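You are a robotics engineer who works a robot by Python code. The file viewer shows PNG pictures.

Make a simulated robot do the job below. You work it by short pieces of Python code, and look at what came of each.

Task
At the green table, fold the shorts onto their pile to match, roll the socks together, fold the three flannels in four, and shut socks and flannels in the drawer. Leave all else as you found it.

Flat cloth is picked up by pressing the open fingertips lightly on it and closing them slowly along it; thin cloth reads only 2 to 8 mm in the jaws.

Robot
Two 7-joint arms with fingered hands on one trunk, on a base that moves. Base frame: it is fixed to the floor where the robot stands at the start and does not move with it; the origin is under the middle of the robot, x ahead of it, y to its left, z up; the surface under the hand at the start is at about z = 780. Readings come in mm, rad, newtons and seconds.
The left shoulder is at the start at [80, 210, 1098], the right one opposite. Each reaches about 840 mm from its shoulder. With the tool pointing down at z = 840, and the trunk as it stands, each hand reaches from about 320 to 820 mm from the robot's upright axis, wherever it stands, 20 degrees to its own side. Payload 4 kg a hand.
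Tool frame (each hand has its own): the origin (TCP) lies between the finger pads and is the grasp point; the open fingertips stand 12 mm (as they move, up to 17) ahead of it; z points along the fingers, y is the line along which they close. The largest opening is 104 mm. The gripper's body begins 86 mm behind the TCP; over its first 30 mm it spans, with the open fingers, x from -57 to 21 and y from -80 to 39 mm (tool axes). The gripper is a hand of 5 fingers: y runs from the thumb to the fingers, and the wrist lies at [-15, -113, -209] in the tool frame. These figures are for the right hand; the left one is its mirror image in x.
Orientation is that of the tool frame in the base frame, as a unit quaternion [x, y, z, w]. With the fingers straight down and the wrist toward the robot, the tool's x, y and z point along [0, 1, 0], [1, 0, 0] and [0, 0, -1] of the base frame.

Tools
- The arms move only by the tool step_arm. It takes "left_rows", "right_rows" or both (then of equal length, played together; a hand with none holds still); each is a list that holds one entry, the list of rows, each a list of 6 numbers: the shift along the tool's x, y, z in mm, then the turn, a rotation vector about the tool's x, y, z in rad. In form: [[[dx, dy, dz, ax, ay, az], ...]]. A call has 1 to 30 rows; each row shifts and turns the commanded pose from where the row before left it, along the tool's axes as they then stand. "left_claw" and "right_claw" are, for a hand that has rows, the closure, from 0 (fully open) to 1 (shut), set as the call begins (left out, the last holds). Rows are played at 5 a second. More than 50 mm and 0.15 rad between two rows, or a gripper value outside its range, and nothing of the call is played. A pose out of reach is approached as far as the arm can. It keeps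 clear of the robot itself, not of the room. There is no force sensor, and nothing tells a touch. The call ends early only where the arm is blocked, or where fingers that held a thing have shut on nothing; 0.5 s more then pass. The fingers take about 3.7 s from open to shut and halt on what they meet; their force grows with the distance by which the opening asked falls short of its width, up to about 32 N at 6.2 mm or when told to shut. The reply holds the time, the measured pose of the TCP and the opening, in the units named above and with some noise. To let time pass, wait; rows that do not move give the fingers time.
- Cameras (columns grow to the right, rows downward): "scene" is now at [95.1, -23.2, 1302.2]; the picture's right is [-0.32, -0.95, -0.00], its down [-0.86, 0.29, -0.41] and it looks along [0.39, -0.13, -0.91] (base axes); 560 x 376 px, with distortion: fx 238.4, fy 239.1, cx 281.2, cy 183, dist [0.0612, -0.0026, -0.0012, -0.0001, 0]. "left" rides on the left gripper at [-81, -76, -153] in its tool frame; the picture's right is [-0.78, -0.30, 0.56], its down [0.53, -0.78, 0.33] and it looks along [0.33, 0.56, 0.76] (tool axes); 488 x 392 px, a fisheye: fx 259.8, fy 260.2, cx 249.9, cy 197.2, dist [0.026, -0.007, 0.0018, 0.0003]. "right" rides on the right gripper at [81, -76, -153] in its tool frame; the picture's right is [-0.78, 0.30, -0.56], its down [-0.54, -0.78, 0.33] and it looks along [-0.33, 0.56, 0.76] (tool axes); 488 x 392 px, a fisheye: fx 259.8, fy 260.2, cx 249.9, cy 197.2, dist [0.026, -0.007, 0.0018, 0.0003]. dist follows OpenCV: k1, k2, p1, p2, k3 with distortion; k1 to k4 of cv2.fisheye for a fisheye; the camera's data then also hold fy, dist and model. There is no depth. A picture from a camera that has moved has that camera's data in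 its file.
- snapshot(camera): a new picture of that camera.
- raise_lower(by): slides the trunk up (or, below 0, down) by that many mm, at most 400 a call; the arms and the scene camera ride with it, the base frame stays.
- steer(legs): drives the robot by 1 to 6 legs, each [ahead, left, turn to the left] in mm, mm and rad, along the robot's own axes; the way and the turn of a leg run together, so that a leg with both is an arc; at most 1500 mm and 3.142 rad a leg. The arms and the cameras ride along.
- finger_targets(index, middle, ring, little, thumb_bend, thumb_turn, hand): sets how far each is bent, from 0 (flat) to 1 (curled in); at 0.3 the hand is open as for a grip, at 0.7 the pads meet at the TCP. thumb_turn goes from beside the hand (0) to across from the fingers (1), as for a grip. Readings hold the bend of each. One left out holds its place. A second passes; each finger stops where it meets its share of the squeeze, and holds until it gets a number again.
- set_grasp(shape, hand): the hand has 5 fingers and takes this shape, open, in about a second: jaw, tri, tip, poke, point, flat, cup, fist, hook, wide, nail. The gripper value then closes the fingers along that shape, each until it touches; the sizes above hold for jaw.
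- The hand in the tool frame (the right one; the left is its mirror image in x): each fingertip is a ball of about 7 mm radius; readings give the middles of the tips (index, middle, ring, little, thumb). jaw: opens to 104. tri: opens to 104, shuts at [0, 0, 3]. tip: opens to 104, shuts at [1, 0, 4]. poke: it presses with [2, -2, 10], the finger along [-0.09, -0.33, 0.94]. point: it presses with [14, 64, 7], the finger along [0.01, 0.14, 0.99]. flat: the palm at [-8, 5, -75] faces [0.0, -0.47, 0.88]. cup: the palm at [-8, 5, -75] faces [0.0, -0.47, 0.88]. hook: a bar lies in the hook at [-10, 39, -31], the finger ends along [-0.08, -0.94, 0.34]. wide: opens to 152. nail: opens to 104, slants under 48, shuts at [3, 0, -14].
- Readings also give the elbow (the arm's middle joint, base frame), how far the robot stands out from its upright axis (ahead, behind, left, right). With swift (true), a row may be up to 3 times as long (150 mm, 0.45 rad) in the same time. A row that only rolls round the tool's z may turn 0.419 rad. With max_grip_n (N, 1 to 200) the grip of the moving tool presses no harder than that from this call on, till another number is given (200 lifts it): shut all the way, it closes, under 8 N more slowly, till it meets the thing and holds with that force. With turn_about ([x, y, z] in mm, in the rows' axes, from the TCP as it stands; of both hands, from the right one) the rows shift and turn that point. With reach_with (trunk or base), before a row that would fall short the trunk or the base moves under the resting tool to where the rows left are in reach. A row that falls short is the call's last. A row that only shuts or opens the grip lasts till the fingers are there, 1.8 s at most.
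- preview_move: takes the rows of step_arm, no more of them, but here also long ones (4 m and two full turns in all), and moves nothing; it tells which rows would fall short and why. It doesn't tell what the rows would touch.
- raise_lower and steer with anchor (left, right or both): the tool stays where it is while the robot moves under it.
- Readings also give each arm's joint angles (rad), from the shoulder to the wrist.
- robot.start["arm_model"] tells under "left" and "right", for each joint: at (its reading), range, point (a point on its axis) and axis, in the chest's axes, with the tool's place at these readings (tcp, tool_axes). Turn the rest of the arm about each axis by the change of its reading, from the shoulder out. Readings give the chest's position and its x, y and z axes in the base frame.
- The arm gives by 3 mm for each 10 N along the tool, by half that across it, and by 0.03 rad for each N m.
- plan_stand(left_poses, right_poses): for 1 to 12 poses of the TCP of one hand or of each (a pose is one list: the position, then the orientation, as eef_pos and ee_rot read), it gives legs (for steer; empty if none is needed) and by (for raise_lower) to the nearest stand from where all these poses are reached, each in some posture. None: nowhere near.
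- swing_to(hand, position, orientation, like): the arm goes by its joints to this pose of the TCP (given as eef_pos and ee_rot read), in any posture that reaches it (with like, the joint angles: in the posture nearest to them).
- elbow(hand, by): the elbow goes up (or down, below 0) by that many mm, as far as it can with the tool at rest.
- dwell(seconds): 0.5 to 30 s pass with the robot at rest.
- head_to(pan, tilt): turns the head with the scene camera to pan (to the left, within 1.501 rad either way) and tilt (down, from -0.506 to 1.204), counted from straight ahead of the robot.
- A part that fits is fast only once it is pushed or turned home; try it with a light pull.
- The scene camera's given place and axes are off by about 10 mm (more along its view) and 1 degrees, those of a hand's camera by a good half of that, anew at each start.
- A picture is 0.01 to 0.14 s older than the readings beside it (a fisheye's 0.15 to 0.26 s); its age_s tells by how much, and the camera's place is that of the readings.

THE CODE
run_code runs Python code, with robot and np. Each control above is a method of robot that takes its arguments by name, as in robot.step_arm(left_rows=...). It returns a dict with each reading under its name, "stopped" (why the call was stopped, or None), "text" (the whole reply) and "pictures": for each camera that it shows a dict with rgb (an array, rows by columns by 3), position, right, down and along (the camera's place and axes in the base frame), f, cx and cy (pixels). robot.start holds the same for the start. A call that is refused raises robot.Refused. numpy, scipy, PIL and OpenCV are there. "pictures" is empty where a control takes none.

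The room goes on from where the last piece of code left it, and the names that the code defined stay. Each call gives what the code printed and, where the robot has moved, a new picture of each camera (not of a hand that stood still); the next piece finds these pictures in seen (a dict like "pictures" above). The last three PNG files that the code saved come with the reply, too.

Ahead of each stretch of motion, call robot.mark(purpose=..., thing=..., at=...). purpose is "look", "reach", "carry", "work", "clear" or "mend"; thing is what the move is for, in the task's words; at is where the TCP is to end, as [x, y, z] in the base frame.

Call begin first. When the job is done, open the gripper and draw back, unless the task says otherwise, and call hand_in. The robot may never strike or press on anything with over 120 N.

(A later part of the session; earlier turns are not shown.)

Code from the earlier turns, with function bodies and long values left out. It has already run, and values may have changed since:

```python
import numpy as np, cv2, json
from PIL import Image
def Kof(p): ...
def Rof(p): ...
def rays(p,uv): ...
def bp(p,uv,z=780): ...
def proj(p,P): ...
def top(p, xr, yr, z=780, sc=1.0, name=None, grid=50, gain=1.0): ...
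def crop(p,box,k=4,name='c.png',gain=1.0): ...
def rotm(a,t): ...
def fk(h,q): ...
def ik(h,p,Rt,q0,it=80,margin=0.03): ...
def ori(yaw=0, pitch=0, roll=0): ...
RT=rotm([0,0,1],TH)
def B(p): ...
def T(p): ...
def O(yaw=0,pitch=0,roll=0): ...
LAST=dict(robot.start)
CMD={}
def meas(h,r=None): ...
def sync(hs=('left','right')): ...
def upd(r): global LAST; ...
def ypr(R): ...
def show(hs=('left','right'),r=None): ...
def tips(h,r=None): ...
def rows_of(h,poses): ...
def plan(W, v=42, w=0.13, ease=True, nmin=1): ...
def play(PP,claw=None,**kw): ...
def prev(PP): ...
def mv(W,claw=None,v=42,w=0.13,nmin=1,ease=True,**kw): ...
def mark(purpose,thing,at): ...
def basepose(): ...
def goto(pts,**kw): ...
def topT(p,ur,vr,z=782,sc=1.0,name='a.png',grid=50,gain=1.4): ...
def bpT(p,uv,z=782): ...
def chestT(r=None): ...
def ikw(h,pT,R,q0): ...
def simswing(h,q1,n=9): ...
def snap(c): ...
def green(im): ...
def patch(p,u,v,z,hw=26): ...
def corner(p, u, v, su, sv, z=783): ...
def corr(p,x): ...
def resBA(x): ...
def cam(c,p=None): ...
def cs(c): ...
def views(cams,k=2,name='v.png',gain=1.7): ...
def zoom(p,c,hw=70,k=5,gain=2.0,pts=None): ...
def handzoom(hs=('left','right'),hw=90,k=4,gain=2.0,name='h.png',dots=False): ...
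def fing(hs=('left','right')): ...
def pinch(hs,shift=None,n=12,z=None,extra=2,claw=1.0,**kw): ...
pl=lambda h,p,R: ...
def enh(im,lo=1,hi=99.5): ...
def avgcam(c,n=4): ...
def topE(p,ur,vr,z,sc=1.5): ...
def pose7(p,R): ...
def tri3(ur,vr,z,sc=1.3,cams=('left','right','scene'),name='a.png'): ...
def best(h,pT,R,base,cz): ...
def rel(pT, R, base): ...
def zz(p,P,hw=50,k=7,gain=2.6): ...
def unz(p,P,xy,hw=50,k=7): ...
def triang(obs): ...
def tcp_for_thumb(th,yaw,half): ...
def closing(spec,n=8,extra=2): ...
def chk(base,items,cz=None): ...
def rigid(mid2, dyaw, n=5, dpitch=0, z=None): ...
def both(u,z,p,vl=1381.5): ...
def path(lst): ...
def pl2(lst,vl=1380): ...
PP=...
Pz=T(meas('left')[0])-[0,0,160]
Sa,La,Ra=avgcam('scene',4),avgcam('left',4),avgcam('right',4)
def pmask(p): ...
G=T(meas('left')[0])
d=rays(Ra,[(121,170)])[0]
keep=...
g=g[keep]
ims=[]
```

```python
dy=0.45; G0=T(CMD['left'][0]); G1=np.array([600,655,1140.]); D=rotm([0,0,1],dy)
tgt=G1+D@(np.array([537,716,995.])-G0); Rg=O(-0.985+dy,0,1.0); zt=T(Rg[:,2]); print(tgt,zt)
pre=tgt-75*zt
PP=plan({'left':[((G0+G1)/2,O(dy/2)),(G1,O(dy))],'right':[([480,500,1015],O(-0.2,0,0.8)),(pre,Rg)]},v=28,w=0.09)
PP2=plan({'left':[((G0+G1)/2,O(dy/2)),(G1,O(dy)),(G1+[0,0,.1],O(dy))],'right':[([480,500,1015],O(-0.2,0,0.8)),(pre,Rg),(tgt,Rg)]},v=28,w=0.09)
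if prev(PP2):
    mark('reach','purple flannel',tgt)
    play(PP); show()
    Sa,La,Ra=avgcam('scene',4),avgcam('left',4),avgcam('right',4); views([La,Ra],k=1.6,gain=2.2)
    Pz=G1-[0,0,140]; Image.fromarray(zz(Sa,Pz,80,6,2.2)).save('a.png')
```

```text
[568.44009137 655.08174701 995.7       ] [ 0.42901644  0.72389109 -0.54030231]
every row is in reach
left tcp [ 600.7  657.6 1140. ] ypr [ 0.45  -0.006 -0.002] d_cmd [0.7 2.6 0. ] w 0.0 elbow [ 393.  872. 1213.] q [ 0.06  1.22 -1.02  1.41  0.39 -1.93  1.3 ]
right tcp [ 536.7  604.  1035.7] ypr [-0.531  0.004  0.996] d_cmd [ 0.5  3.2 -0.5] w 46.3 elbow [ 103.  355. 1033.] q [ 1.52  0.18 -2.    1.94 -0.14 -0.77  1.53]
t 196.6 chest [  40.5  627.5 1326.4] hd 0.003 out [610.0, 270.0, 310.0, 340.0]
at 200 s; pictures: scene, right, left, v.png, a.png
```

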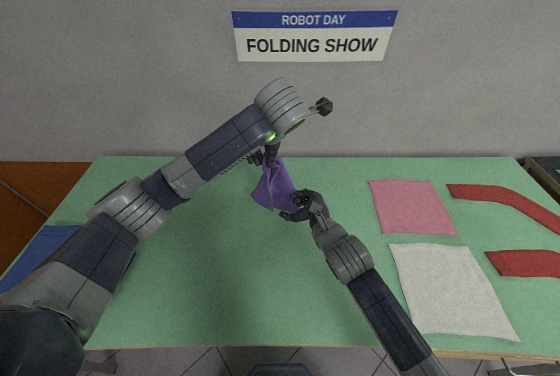

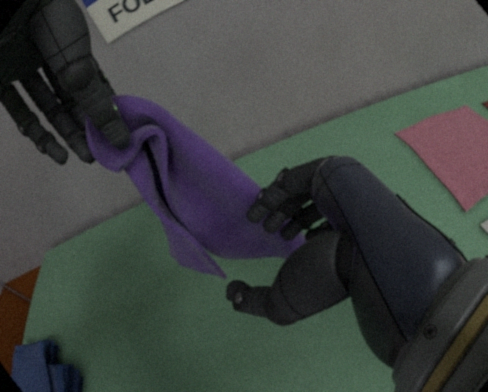

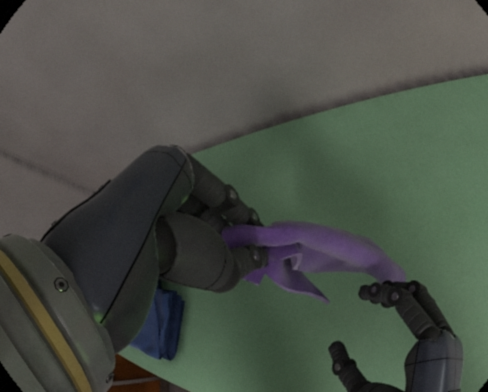

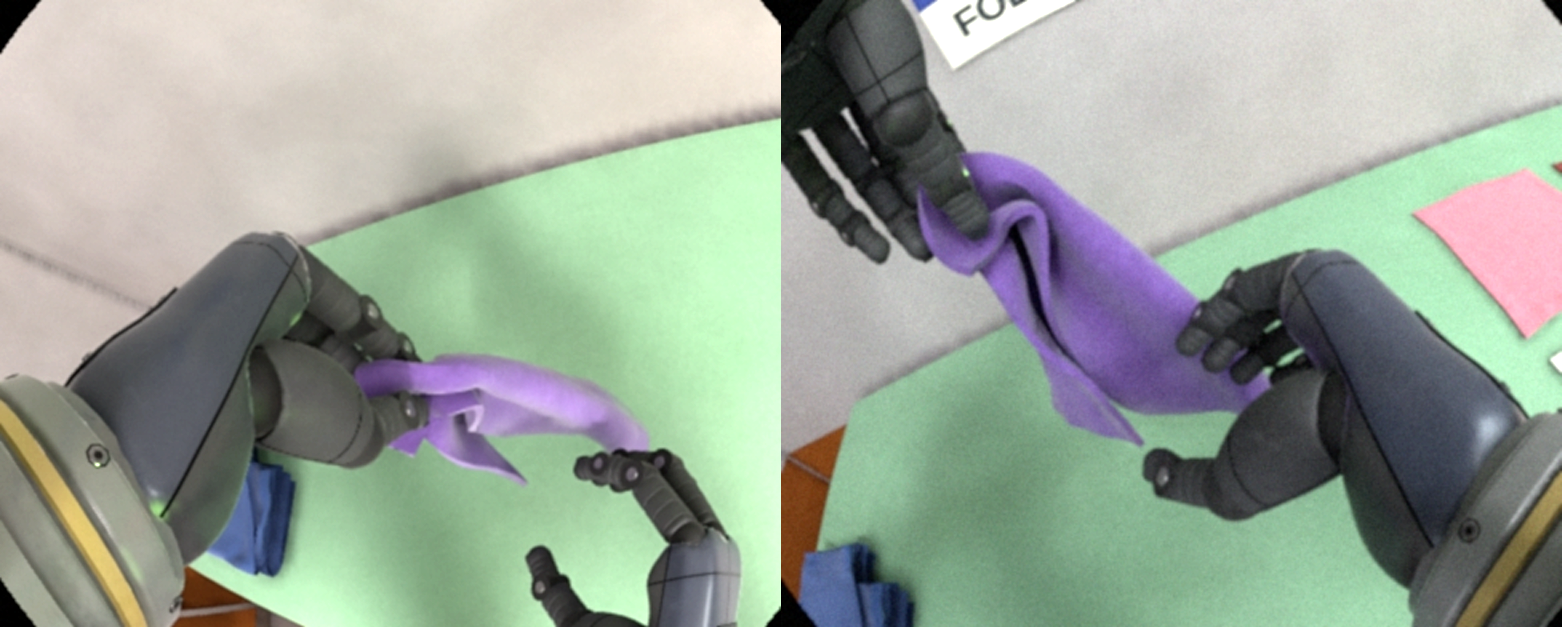

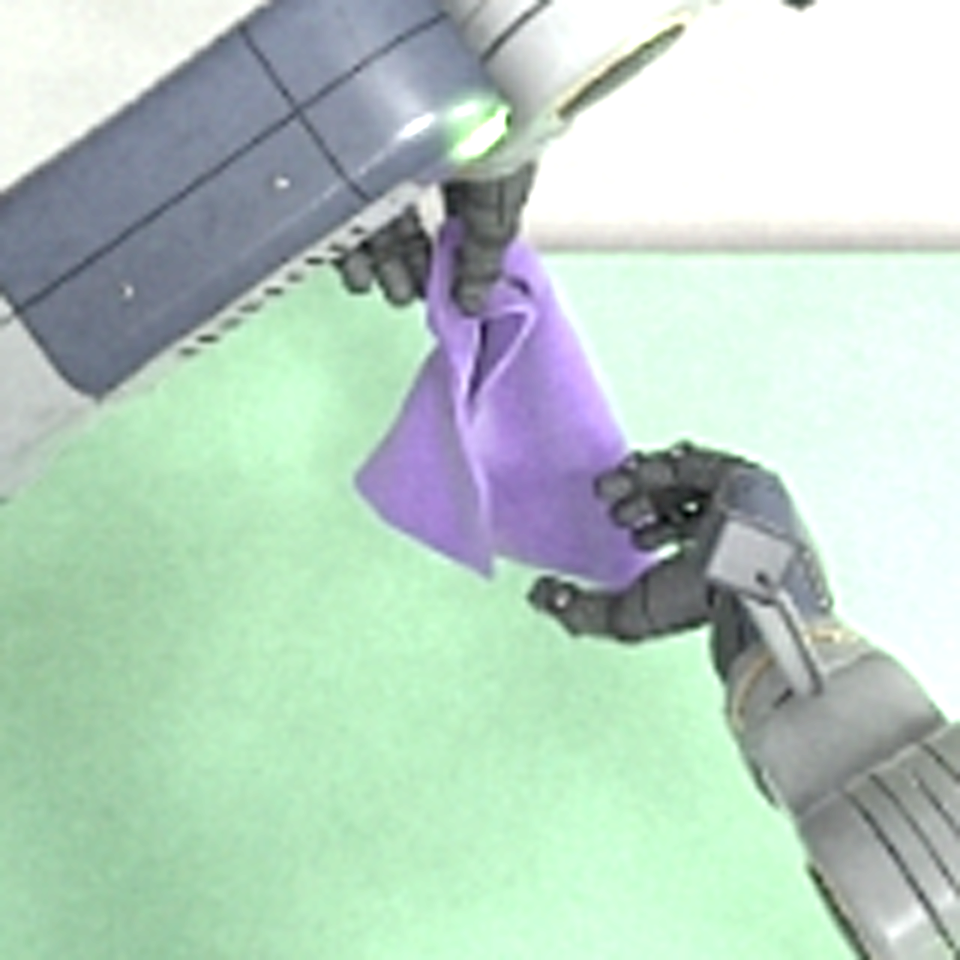

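```python
Bt,e=triang([(La,(329,302)),(Ra,(226,277)),(Sa,unz(Sa,Pz,(490,577),80,6))]); print(Bt,e)
B2,e=triang([(Ra,(172,254)),(Sa,unz(Sa,Pz,(355,483),80,6))]); print(B2,e,proj(La,B(B2)))
B3,e=triang([(La,(307,274)),(Ra,(193,240)),(Sa,unz(Sa,Pz,(484,470),80,6))]); print(B3,e)
print(np.round(tips('right')))
Image.fromarray(np.hstack([zoom(La,(305,270),50,7,2.3),zoom(Ra,(195,240),60,6,2.8)[:700]])).save('a.png')
```

```text
[557.3 648.4 976.8] [1.0, 1.1, 0.7]
[626.9 723.4 959.7] [2.2, 0.9] [[281.526203   251.46271664]]
[ 586.4  657.3 1020.1] [3.1, 6.9, 2.1]
[[ 566.  596. 1039.]
 [ 562.  586. 1025.]
 [ 557.  576. 1013.]
 [ 549.  558. 1006.]
 [ 511.  622. 1033.]]
at 200 s; pictures: a.png
```

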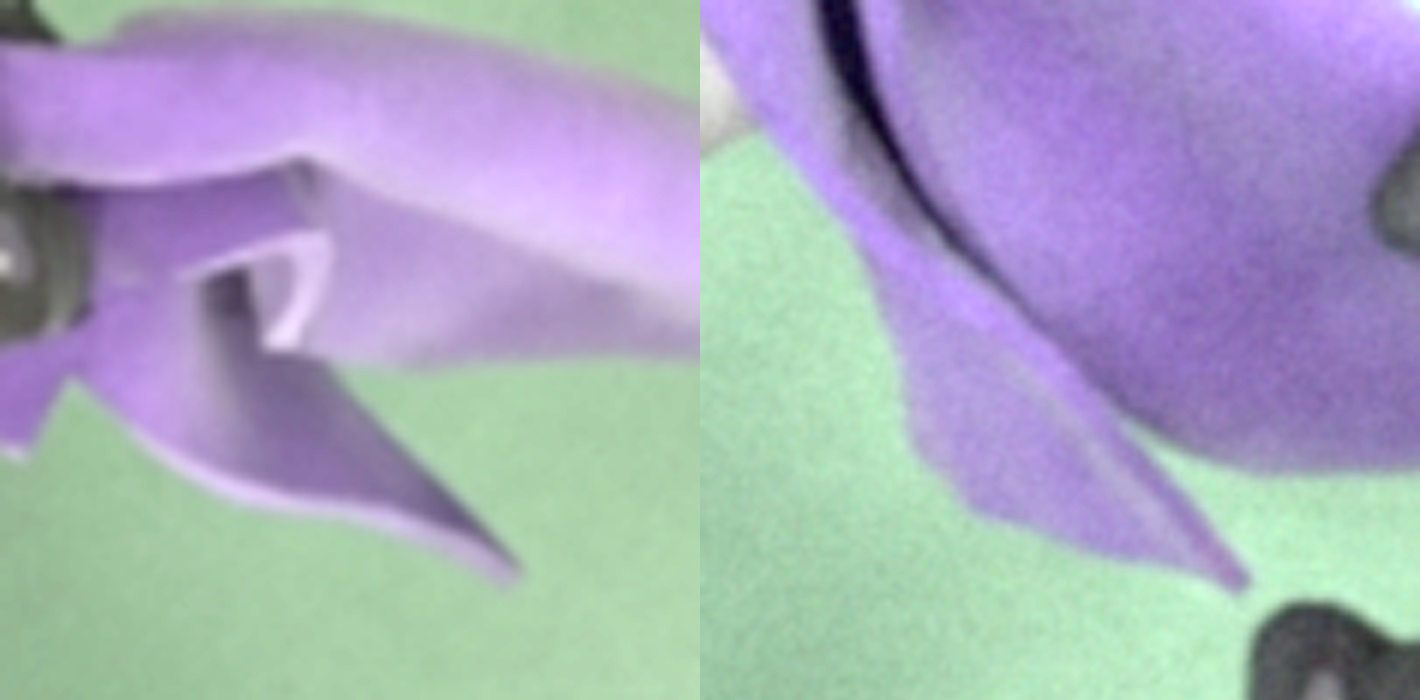

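```python
Rg=O(-0.68,0,1.05); yt=T(Rg[:,1]); zt=T(Rg[:,2]); tgt=np.array([575,666,998.])-5*yt
PP=plan({'right':[(tgt-45*zt,Rg),(tgt,Rg)]},v=14,w=0.06)
if prev(PP):
    mark('reach','purple flannel',tgt)
    play(PP,{'right':0.68}); show(['right'])
    La,Ra=avgcam('left',2),avgcam('right',2)
    Image.fromarray(np.hstack([zoom(La,(325,280),70,5,2.3),zoom(Ra,(235,250),70,5,2.8)])).save('a.png')
```

```text
every row is in reach
right tcp [571.5 672.4 997.3] ypr [-0.678  0.006  1.046] d_cmd [ 0.4  3.3 -0.7] w 32.5 elbow [  99.  462. 1030.] q [ 1.56 -0.18 -2.06  1.62 -0.67 -0.62  1.78]
t 202.1 chest [  40.6  628.1 1326.4] hd 0.003 out [610.0, 270.0, 310.0, 280.0]
at 202 s; pictures: scene, right, a.png
```

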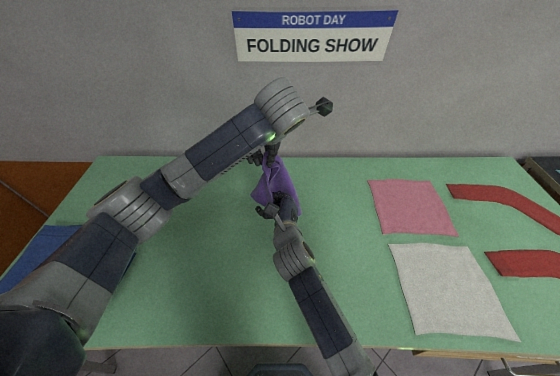

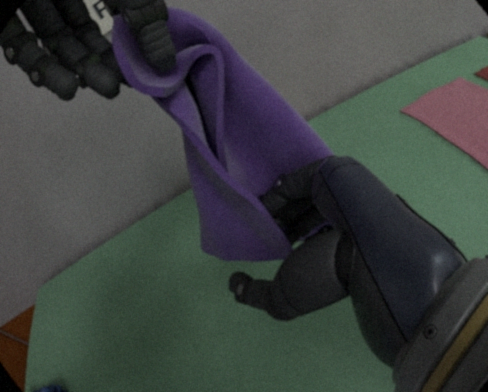

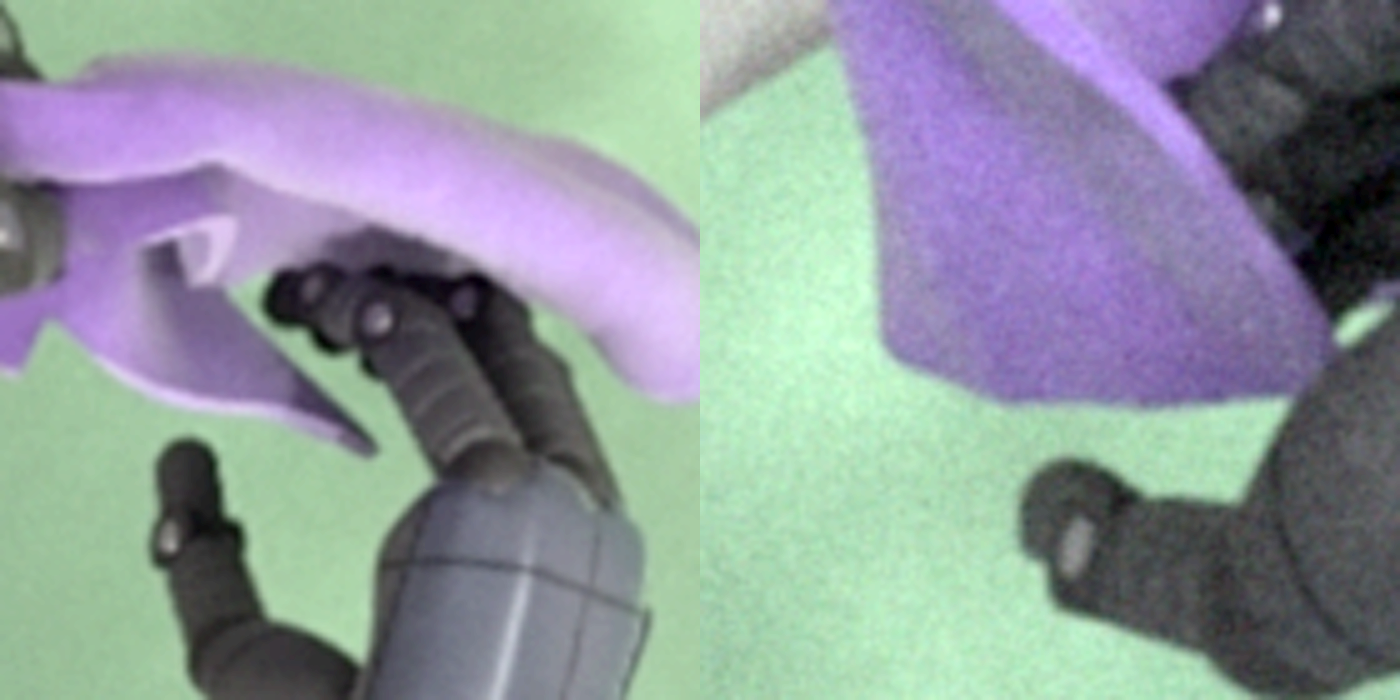

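```python
mark('work','purple flannel',[600,540,1090])
p,R=CMD['right']; play({'right':[(p+R[:,1]*min(4,i+1),R) for i in range(8)]},{'right':1}); fing(['right'])
WL=[([600,668,1132],O(0.0)),([600,680,1115],O(-0.5)),([600,688,1100],O(-0.95)),([600,690,1090],O(-1.3))]
WR=[([578,615,1010],O(-0.45,0,0.85)),([585,575,1035],O(-0.2,0,0.6)),([595,552,1065],O(0.0,0,0.4)),([600,542,1090],O(0.15,0,0.25))]
print([round(np.linalg.norm(np.array(a[0])-b[0])) for a,b in zip(WL,WR)])
PP=plan({'left':WL,'right':WR},v=22,w=0.11)
if prev(PP):
    play(PP); show()
    Sa,La,Ra=avgcam('scene',3),avgcam('left',3),avgcam('right',3); views([La,Ra],k=1.6,gain=2.2)
    Pz=[600,615,980]; Image.fromarray(zz(Sa,Pz,80,6,2.2)).save('a.png')
```

```text
right bend [0.68, 0.7, 0.72, 0.72, 0.7, 1.0] tips(tool) [[7.2, 3.8, 4.4], [-7.0, 4.9, 4.8], [2.4, -8.0, 4.3]] tipz [1001.   988.6  973.8  996.9]
[135, 133, 141, 148]
right hand would fall short: row 8, 9, 10, 11, 12, 13, 14, 15, 16, 17, 18 (row 8: joint 1 at its end (1 is at the shoulder); short by 8.0 mm and 0.052 rad; another posture of the arm reaches the last pose; with reach_with the robot looks for a place from which the rows are in reach)
at 207 s; pictures: scene, right
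```

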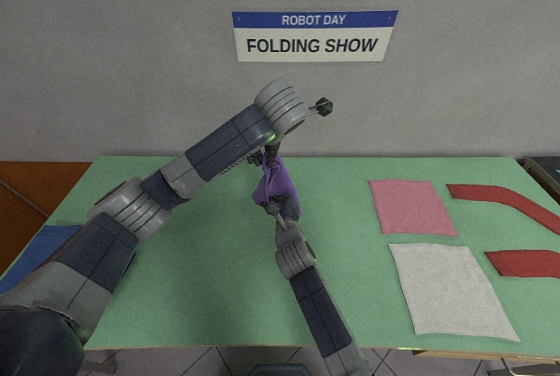

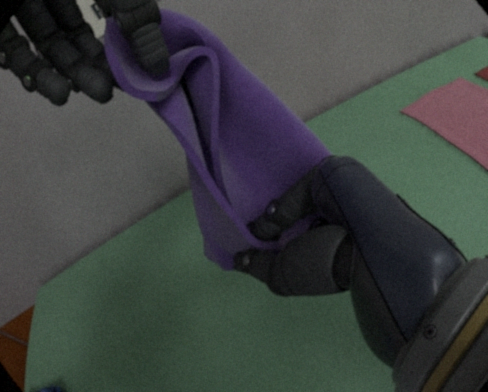

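```python
var={}
var['a']=([([600,630,1135],O(0.1)),([600,625,1120],O(-0.4)),([600,635,1100],O(-0.9)),([600,640,1085],O(-1.3))],
 [([578,590,1000],O(-0.65,0,0.95)),([585,540,1015],O(-0.5,0,0.7)),([595,505,1050],O(-0.25,0,0.45)),([600,492,1085],O(0.0,0,0.25))])
var['b']=([([600,668,1132],O(0.0)),([600,680,1115],O(-0.5)),([600,688,1100],O(-0.95)),([600,690,1090],O(-1.3))],
 [([578,615,1010],O(-0.68,0,0.75)),([585,575,1035],O(-0.6,0,0.45)),([595,552,1065],O(-0.35,0,0.25)),([600,542,1090],O(0.0,0,0.2))])
for k,(WL,WR) in var.items():
    print(k,[round(np.linalg.norm(np.array(a[0])-b[0])) for a,b in zip(WL,WR)]); prev(plan({'left':WL,'right':WR},v=22,w=0.11))
```

```text
a [143, 136, 139, 148]
right hand would fall short: row 9, 10, 11, 12, 13, 14, 15, 16, 17, 18 (row 9: joint 1 at its end (1 is at the shoulder); short by 4.0 mm and 0.017 rad; another posture of the arm reaches the last pose; with reach_with the robot looks for a place from which the rows are in reach)
b [135, 133, 141, 148]
right hand would fall short: row 12, 13, 14, 15, 16, 17 (row 12: joint 1, 2 at its end (1 is at the shoulder); short by 9.0 mm and 0.07 rad; another posture of the arm reaches the last pose; with reach_with the robot looks for a place from which the rows are in reach)
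at 211 s; pictures: scene
```

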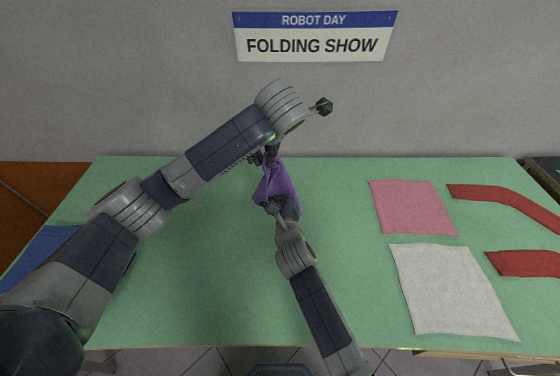

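```python
def selfmotion(h,q0,n=14,st=0.12):
    c,A=chestT(); p0,R0,_,_=fk(h,q0); out={}
    for sg in (1,-1):
        q=np.array(q0,float); prevn=None; L=[]
        for i in range(n):
            pp,RR,pts,axs=fk(h,q); J=np.r_[np.cross(axs,pp-pts).T,200*axs.T]; nv=np.linalg.svd(J)[2][-1]
            if prevn is None: nv*=sg*np.sign(nv[1])
            elif nv@prevn<0: nv=-nv
            prevn=nv; q,e,pts=ik(h,p0,R0,q+st*nv); L.append((np.round(T(A@pts[3]+c)).tolist(),np.round(q,2).tolist(),round(e)))
        out[sg]=L
    return out
o=selfmotion('right',LAST['right_joint angles'],n=18,st=0.16)
for l in o[-1][:4][::-1]+[('now',)]+o[1]: print(l)
```

```text
([73.0, 539.0, 1055.0], [1.36, -0.44, -1.6, 1.62, -0.53, -0.46, 1.33], 0)
([78.0, 521.0, 1047.0], [1.37, -0.37, -1.67, 1.62, -0.57, -0.5, 1.45], 0)
([84.0, 503.0, 1040.0], [1.4, -0.31, -1.76, 1.62, -0.61, -0.53, 1.55], 0)
([91.0, 487.0, 1035.0], [1.45, -0.26, -1.86, 1.62, -0.63, -0.56, 1.64], 0)
('now',)
([103.0, 464.0, 1030.0], [1.6, -0.18, -2.09, 1.62, -0.65, -0.62, 1.76], 0)
([107.0, 456.0, 1029.0], [1.69, -0.16, -2.21, 1.62, -0.65, -0.63, 1.8], 0)
([111.0, 450.0, 1028.0], [1.79, -0.14, -2.33, 1.62, -0.66, -0.65, 1.83], 0)
([112.0, 447.0, 1028.0], [1.84, -0.13, -2.38, 1.62, -0.66, -0.65, 1.85], 0)
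([112.0, 447.0, 1028.0], [1.84, -0.13, -2.38, 1.62, -0.66, -0.65, 1.85], 0)
([112.0, 447.0, 1028.0], [1.84, -0.13, -2.38, 1.62, -0.66, -0.65, 1.85], 0)
([112.0, 447.0, 1028.0], [1.84, -0.13, -2.38, 1.62, -0.66, -0.65, 1.85], 0)
([112.0, 447.0, 1028.0], [1.84, -0.13, -2.38, 1.62, -0.66, -0.65, 1.85], 0)
([112.0, 447.0, 1028.0], [1.84, -0.13, -2.38, 1.62, -0.66, -0.65, 1.85], 0)
([112.0, 447.0, 1028.0], [1.84, -0.13, -2.38, 1.62, -0.66, -0.65, 1.85], 0)
([112.0, 447.0, 1028.0], [1.84, -0.13, -2.38, 1.62, -0.66, -0.65, 1.85], 0)
([112.0, 447.0, 1028.0], [1.84, -0.13, -2.38, 1.62, -0.66, -0.65, 1.85], 0)
([112.0, 447.0, 1028.0], [1.84, -0.13, -2.38, 1.62, -0.66, -0.65, 1.85], 0)
([112.0, 447.0, 1028.0], [1.84, -0.13, -2.38, 1.62, -0.66, -0.65, 1.85], 0)
([112.0, 447.0, 1028.0], [1.84, -0.13, -2.38, 1.62, -0.66, -0.65, 1.85], 0)
([112.0, 447.0, 1028.0], [1.84, -0.13, -2.38, 1.62, -0.66, -0.65, 1.85], 0)
([112.0, 447.0, 1028.0], [1.84, -0.13, -2.38, 1.62, -0.66, -0.65, 1.85], 0)
([112.0, 447.0, 1028.0], [1.84, -0.13, -2.38, 1.62, -0.66, -0.65, 1.85], 0)
at 211 s; pictures: none, as the robot has not moved
```

```python
WL=[([590,560,1135],O(0.2)),([585,520,1125],O(-0.2)),([585,530,1105],O(-0.7)),([590,545,1090],O(-1.1)),([590,548,1085],O(-1.3))]
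WR=[([560,560,1000],O(-0.6,0,1.05)),([555,480,1000],O(-0.45,0,0.95)),([570,430,1020],O(-0.25,0,0.7)),([585,405,1055],O(0.0,0,0.45)),([590,400,1085],O(0.15,0,0.25))]
print([round(np.linalg.norm(np.array(a[0])-b[0])) for a,b in zip(WL,WR)]); PP=plan({'left':WL,'right':WR},v=24,w=0.11); prev(PP)
```

```text
[138, 135, 132, 144, 148]
every row is in reach
at 214 s; pictures: scene
```

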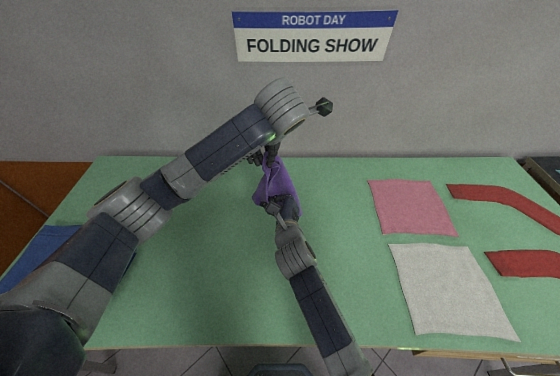

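```python
mark('work','purple flannel',[590,400,1085])
play(PP); show()
Sa,La,Ra=avgcam('scene',3),avgcam('left',3),avgcam('right',3); views([La,Ra],k=1.6,gain=2.2)
Pz=[590,475,980]; Image.fromarray(zz(Sa,Pz,80,6,2.2)).save('a.png')
```

```text
left tcp [ 590.1  548.4 1086.6] ypr [-1.302  0.01  -0.003] d_cmd [0.1 0.4 1.6] w 0.0 elbow [ 385.  880. 1198.] q [ 0.09  1.16 -0.98  1.12  1.23 -1.29 -0.5 ]
right tcp [ 589.8  403.5 1084.1] ypr [ 0.149 -0.002  0.245] d_cmd [-0.2  3.5 -0.9] w 0.0 elbow [ 253.  274. 1099.] q [ 0.75  0.76 -0.7   1.64  0.77 -1.52  0.15]
t 219.6 chest [  41.4  627.  1326.4] hd 0.003 out [620.0, 270.0, 330.0, 420.0]
at 222 s; pictures: scene, right, left, v.png, a.png
```

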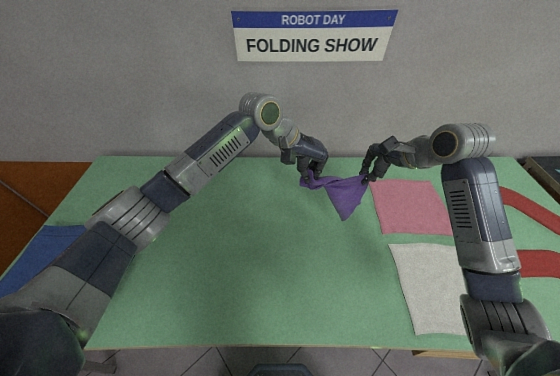

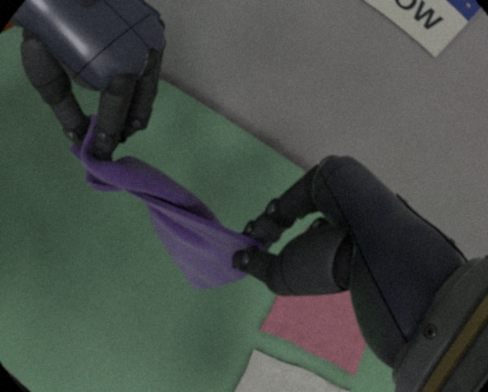

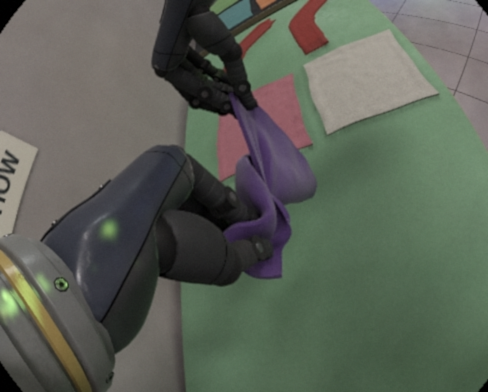

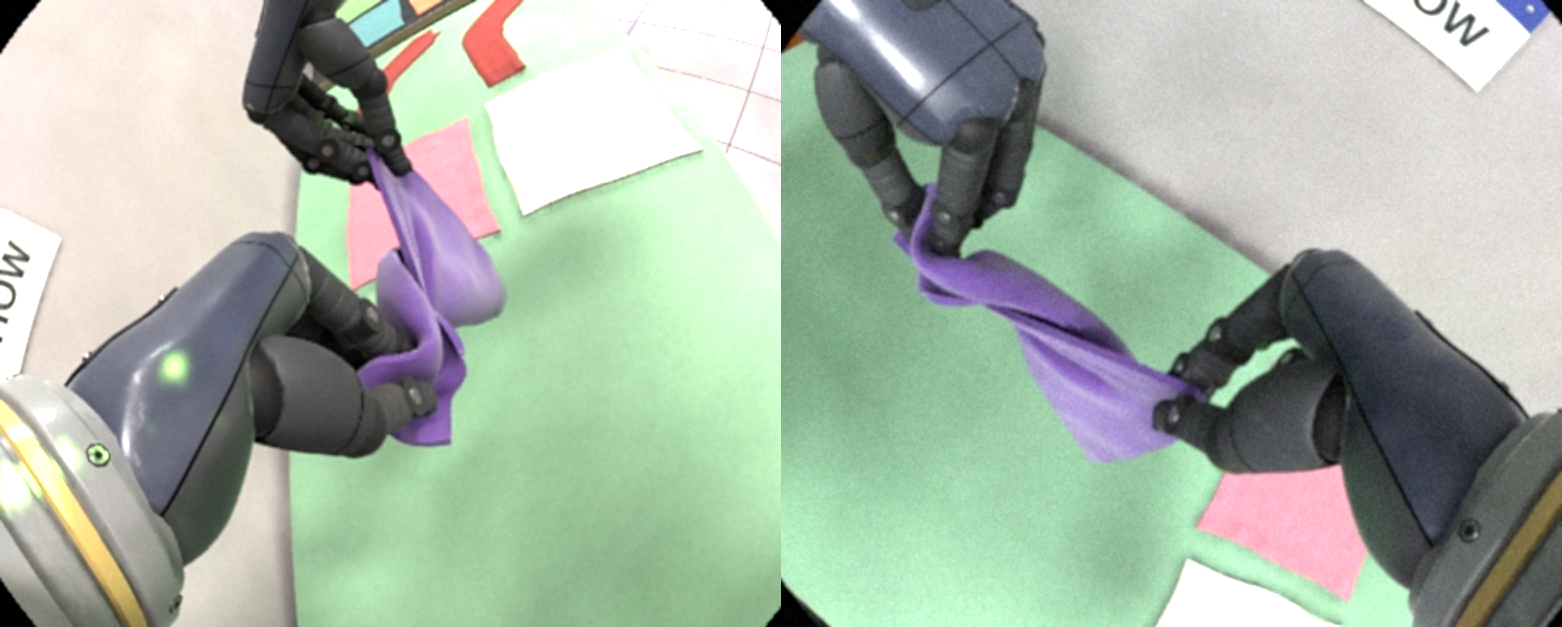

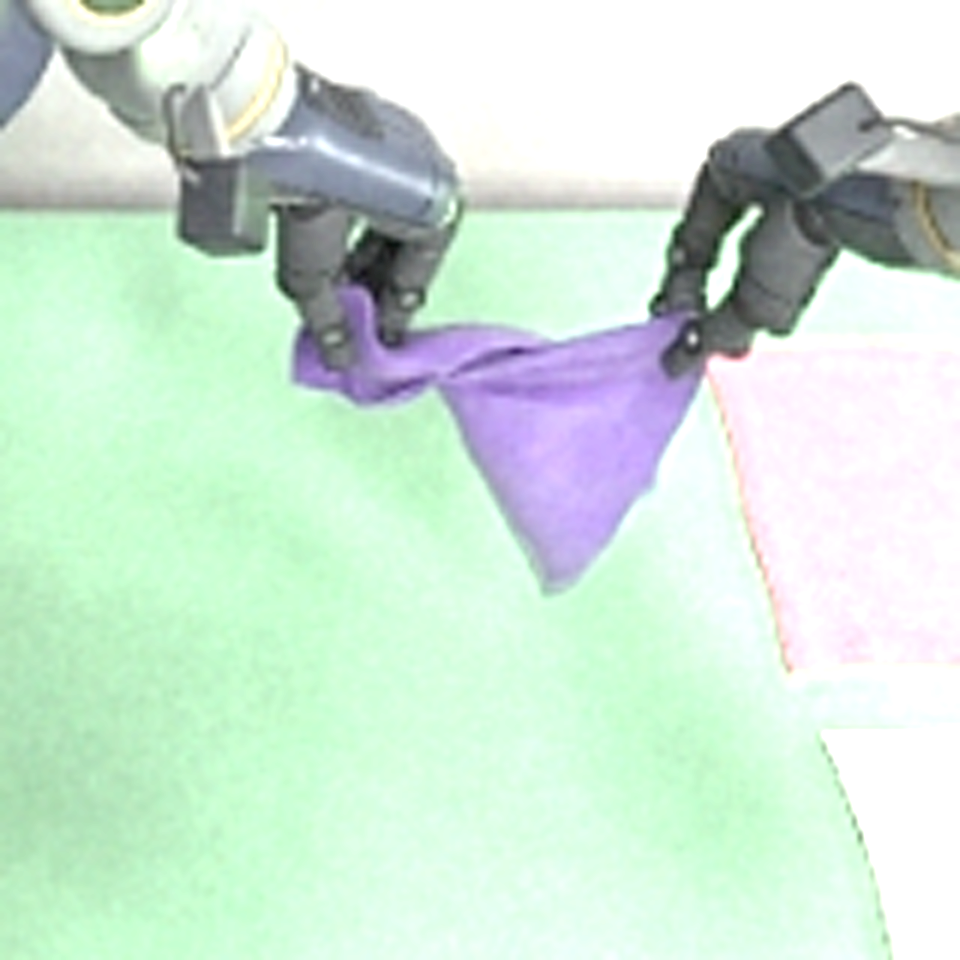

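```python
mark('mend','purple flannel',[590,470,1165])
p,R=CMD['left']; pr,Rr=CMD['right']
play({'left':[(p+np.array([0,0,z]),R) for z in (0,0,0,0,1,3,8,16,28)]},{'left':0.5})
PP=plan({'left':[([570,640,1130],O(-0.9,0,-0.2)),([520,680,1040],O(-0.3,0,-0.6))],'right':[([595,425,1125],O(0.1,0,0.3)),([600,450,1165],O(0.0,0,0.35))]},v=26,w=0.11)
if prev(PP):
    play(PP); show(); upd(robot.dwell(seconds=1.0))
    Sa,La,Ra=avgcam('scene',3),avgcam('left',3),avgcam('right',3); views([La,Ra],k=1.6,gain=2.2)
    Pz=[600,460,1010]; Image.fromarray(zz(Sa,Pz,70,7,2.2)).save('a.png')
```

```text
every row is in reach
left tcp [ 520.7  682.5 1039.8] ypr [-0.305  0.003 -0.601] d_cmd [ 0.7  2.5 -0.2] w 51.7 elbow [ 206.  948. 1061.] q [ 0.76  0.52 -1.    1.75  0.92 -1.27  0.31]
right tcp [ 599.9  453.  1164.6] ypr [-0.001 -0.004  0.347] d_cmd [-0.1  3.  -0.4] w 0.0 elbow [ 303.  281. 1133.] q [ 0.59  0.93 -0.62  1.68  0.75 -1.65  0.52]
t 229.1 chest [  40.7  627.8 1326. ] hd 0.003 out [610.0, 270.0, 390.0, 420.0]
at 232 s; pictures: scene, right, left, v.png, a.png
```

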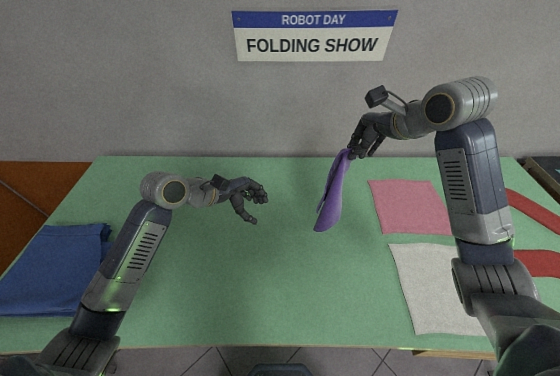

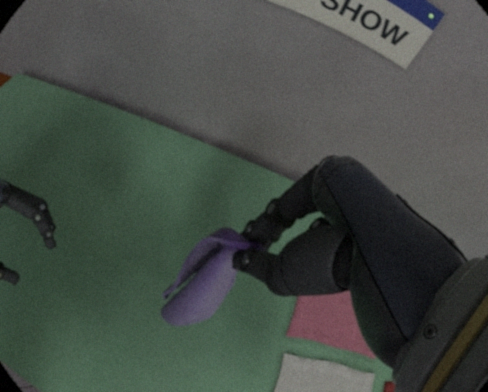

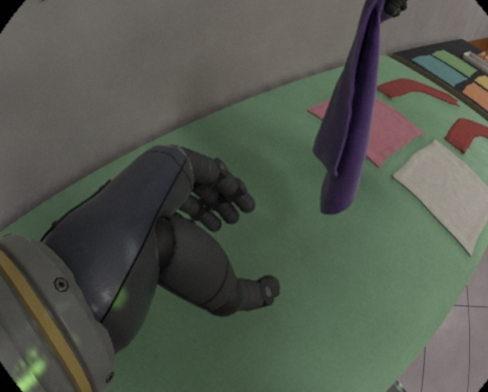

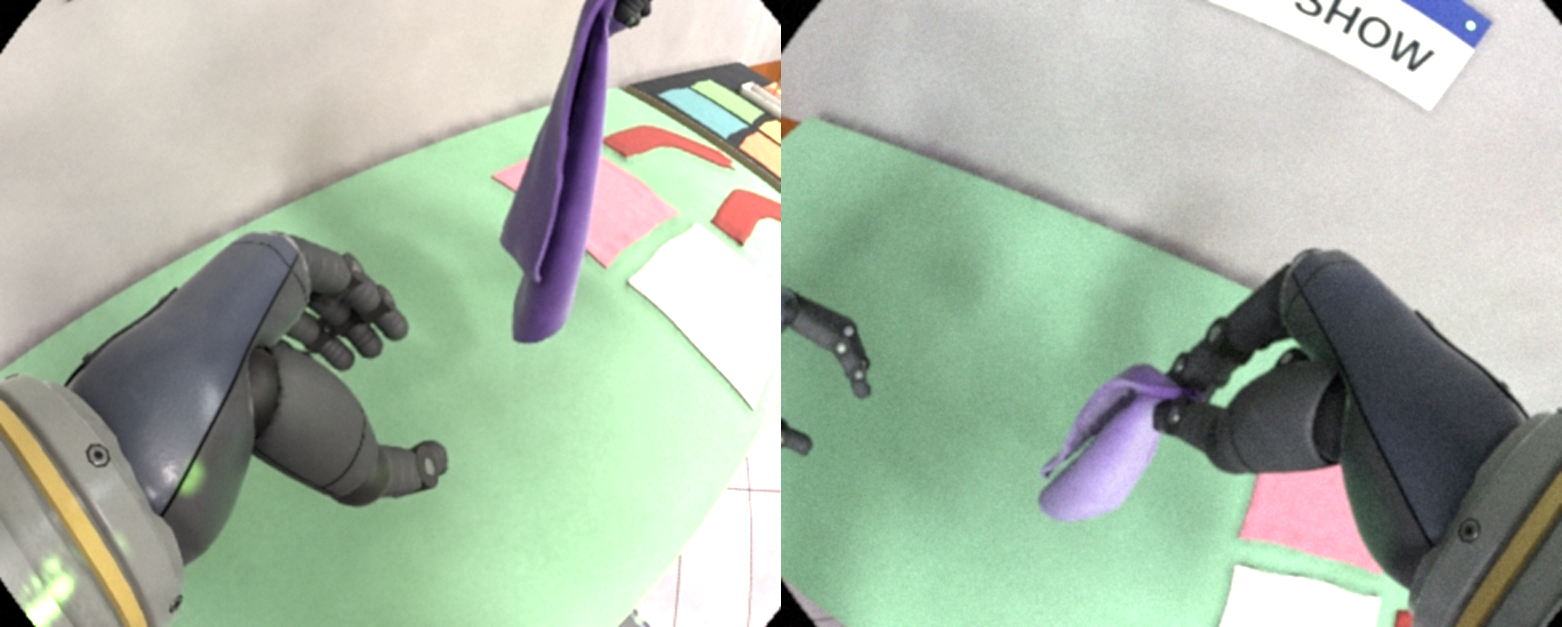

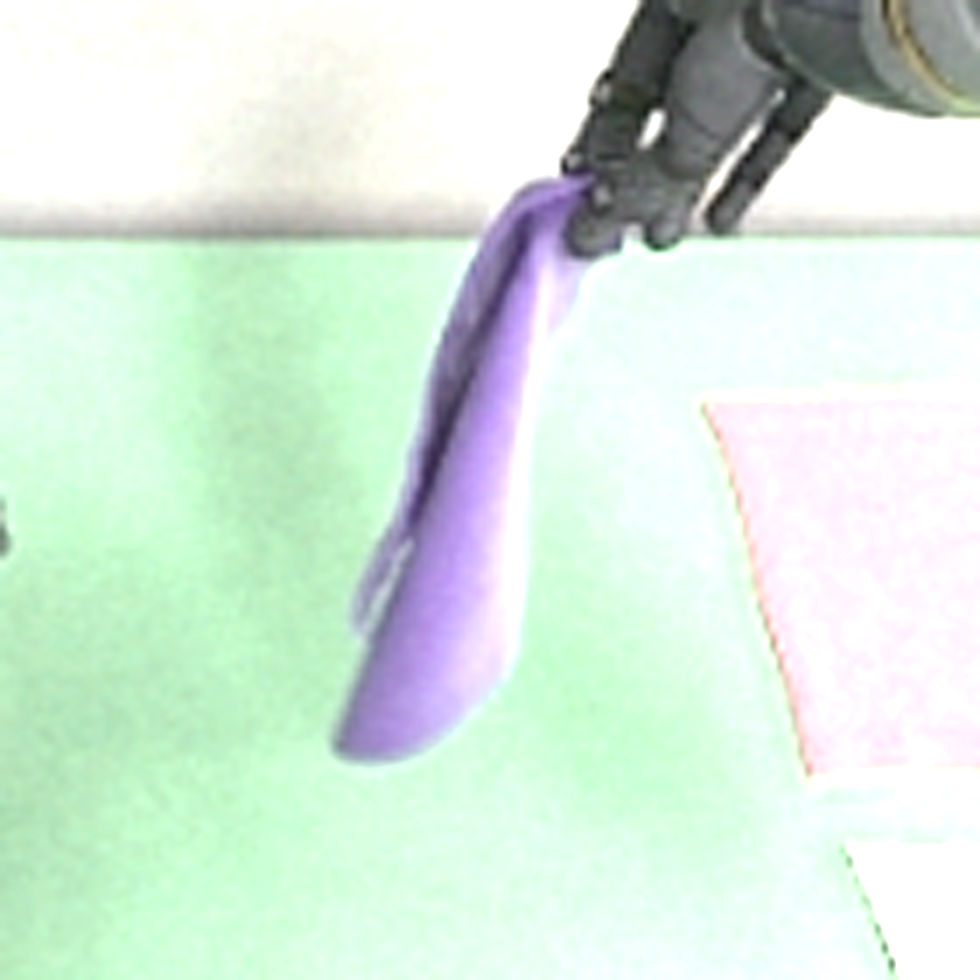

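```python
At,e=triang([(La,(336,176)),(Ra,(165,296)),(Sa,unz(Sa,Pz,(360,632),70,7))]); print(At,e, np.linalg.norm(At-T(meas('right')[0])))
print(triang([(La,(330,213)),(Ra,(172,324)),(Sa,unz(Sa,Pz,(360,760),70,7))]))
g=np.mgrid[520:720:2,420:580:2,820:1160:4].reshape(3,-1).T.astype(float); keep=np.ones(len(g),bool)
for p in (La,Ra,Sa):
    uv=np.round(proj(p,g@RT.T)).astype(int); H,W=p['rgb'].shape[:2]; inn=(uv[:,0]>=0)&(uv[:,0]<W)&(uv[:,1]>=0)&(uv[:,1]<H)
    f=p['rgb'].astype(float)+2; m=((f[...,2]-f[...,1])/f.sum(-1)>0.035); k=np.zeros(len(g),bool); k[inn]=m[uv[inn,1],uv[inn,0]]; keep&=k
g=g[keep]; ims=[]
for z in (880,912,932,952,972,1000,1040,1080):
    im=np.zeros((400,320,3),np.uint8); s=g[np.abs(g[:,2]-z)<2]
    for q in s: cv2.circle(im,(int((580-q[1])*2),int((720-q[0])*2)),2,(200,120,255),-1)
    for u in range(550,720,50):
        for v in range(450,580,50): cv2.putText(im,f'.{u},{v}',((580-v)*2,(720-u)*2),0,0.3,(255,255,0),1)
    cv2.putText(im,str(z),(5,15),0,0.6,(255,255,255),1); ims.append(im)
Image.fromarray(np.vstack([np.hstack(ims[:4]),np.hstack(ims[4:])])).save('a.png')
Image.fromarray(np.hstack([zoom(La,(345,150),70,5,2.6),zoom(Ra,(200,275),58,6,2.8)[:700].repeat(1,0) if False else cv2.resize(zoom(Ra,(200,275),58,6,2.8),(700,700))])).save('b.png')
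```

```text
[566.7 515.1 956.2] [0.6, 1.2, 0.5] 219.8731875847776
(array([548.2, 503.1, 872.9]), [6.0, 8.3, 1.7])
at 232 s; pictures: a.png, b.png
```

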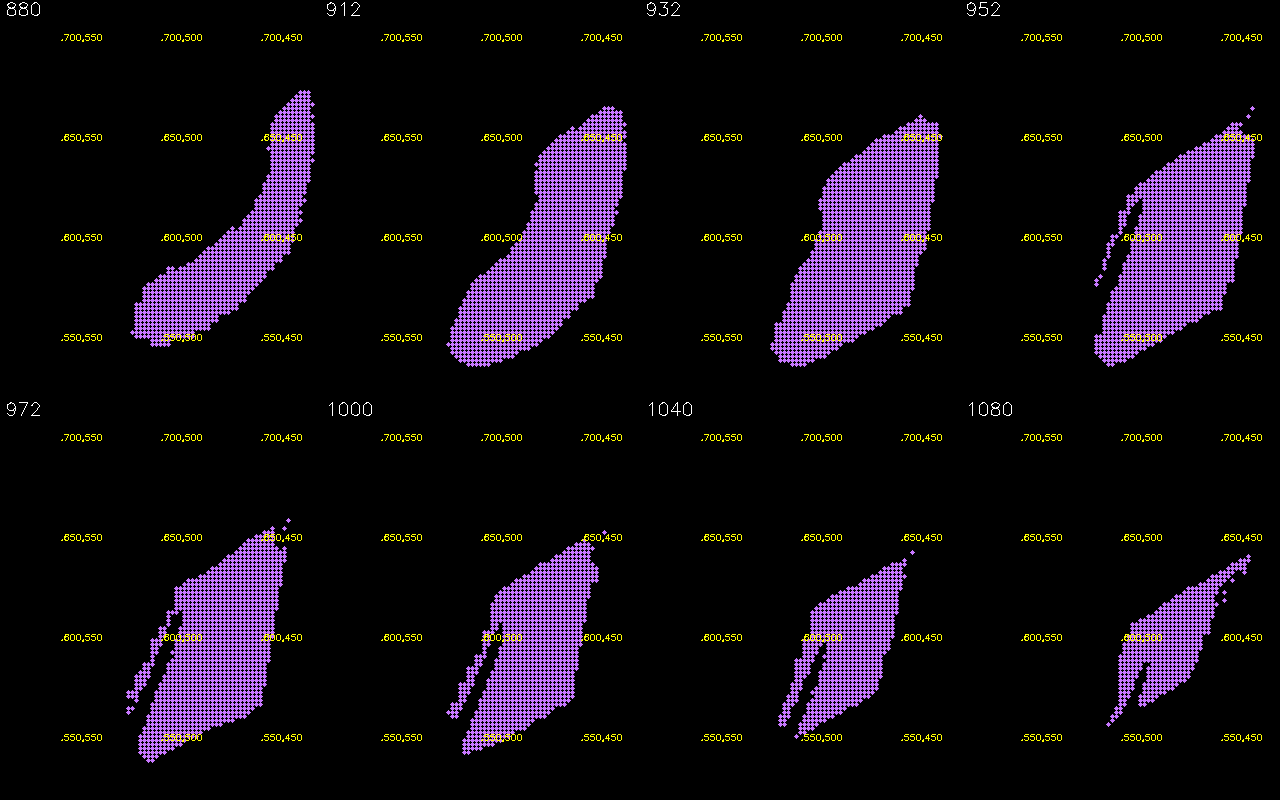

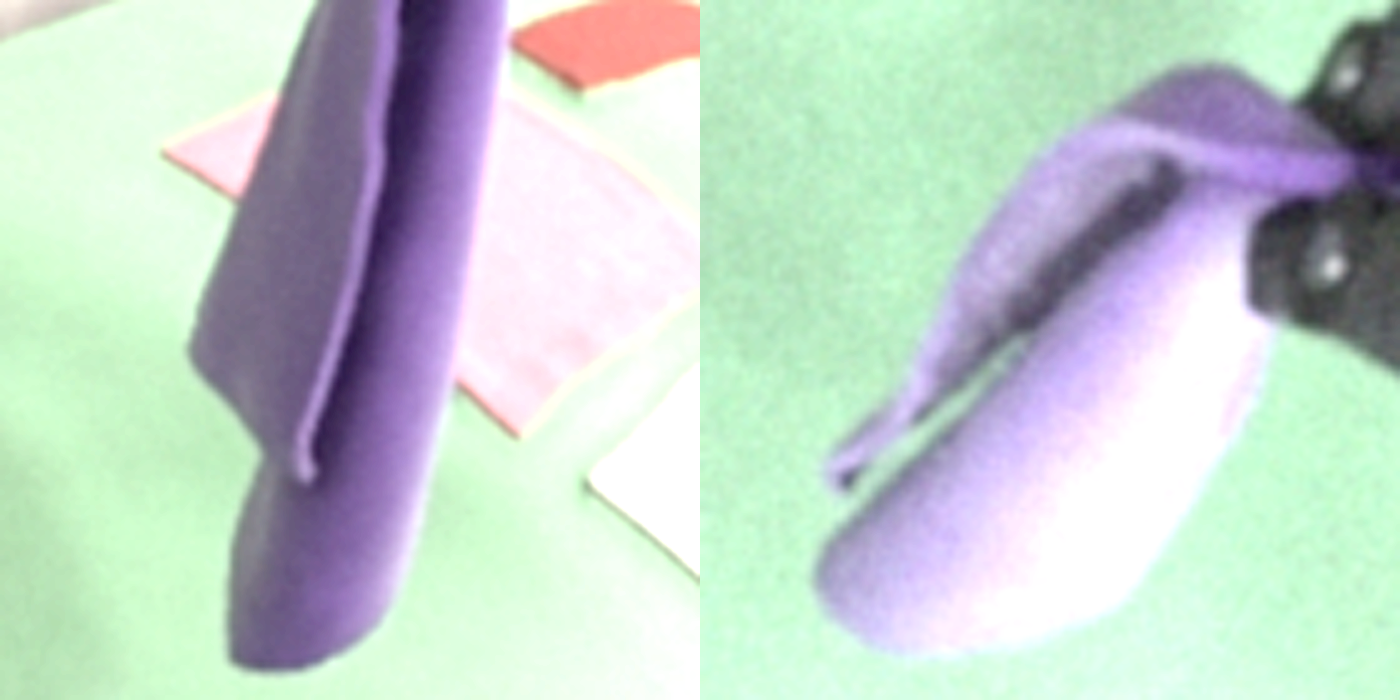

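```python
mark('reach','purple flannel',[590,560,975])
PP=plan({'left':[([575,680,1000],O(0.25,0,-1.0))],'right':[([570,490,1165],O(-0.85,0,0.0))]},v=26,w=0.09)
if prev(PP):
    play(PP,{'left':0.66}); show(); upd(robot.dwell(seconds=1.0))
    Sa,La,Ra=avgcam('scene',3),avgcam('left',3),avgcam('right',3); views([La,Ra],k=1.6,gain=2.2)
    Pz=[580,520,1000]; Image.fromarray(zz(Sa,Pz,70,7,2.2)).save('a.png')
```

```text
every row is in reach
left tcp [ 575.6  682.2 1000.1] ypr [ 0.25  -0.001 -0.999] d_cmd [0.6 2.2 0.1] w 33.8 elbow [ 129.  874. 1027.] q [ 0.79  0.15 -0.91  1.66  0.73 -0.77  0.53]
right tcp [ 570.1  492.8 1164.3] ypr [-0.85   0.005 -0.004] d_cmd [ 0.1  2.8 -0.7] w 0.0 elbow [ 389.  290. 1311.] q [ 0.38  1.54 -1.36  1.57  0.89 -2.02  1.82]
t 235.7 chest [  40.7  628.  1325.3] hd 0.003 out [590.0, 270.0, 300.0, 410.0]
at 238 s; pictures: scene, right, left, v.png, a.png
```

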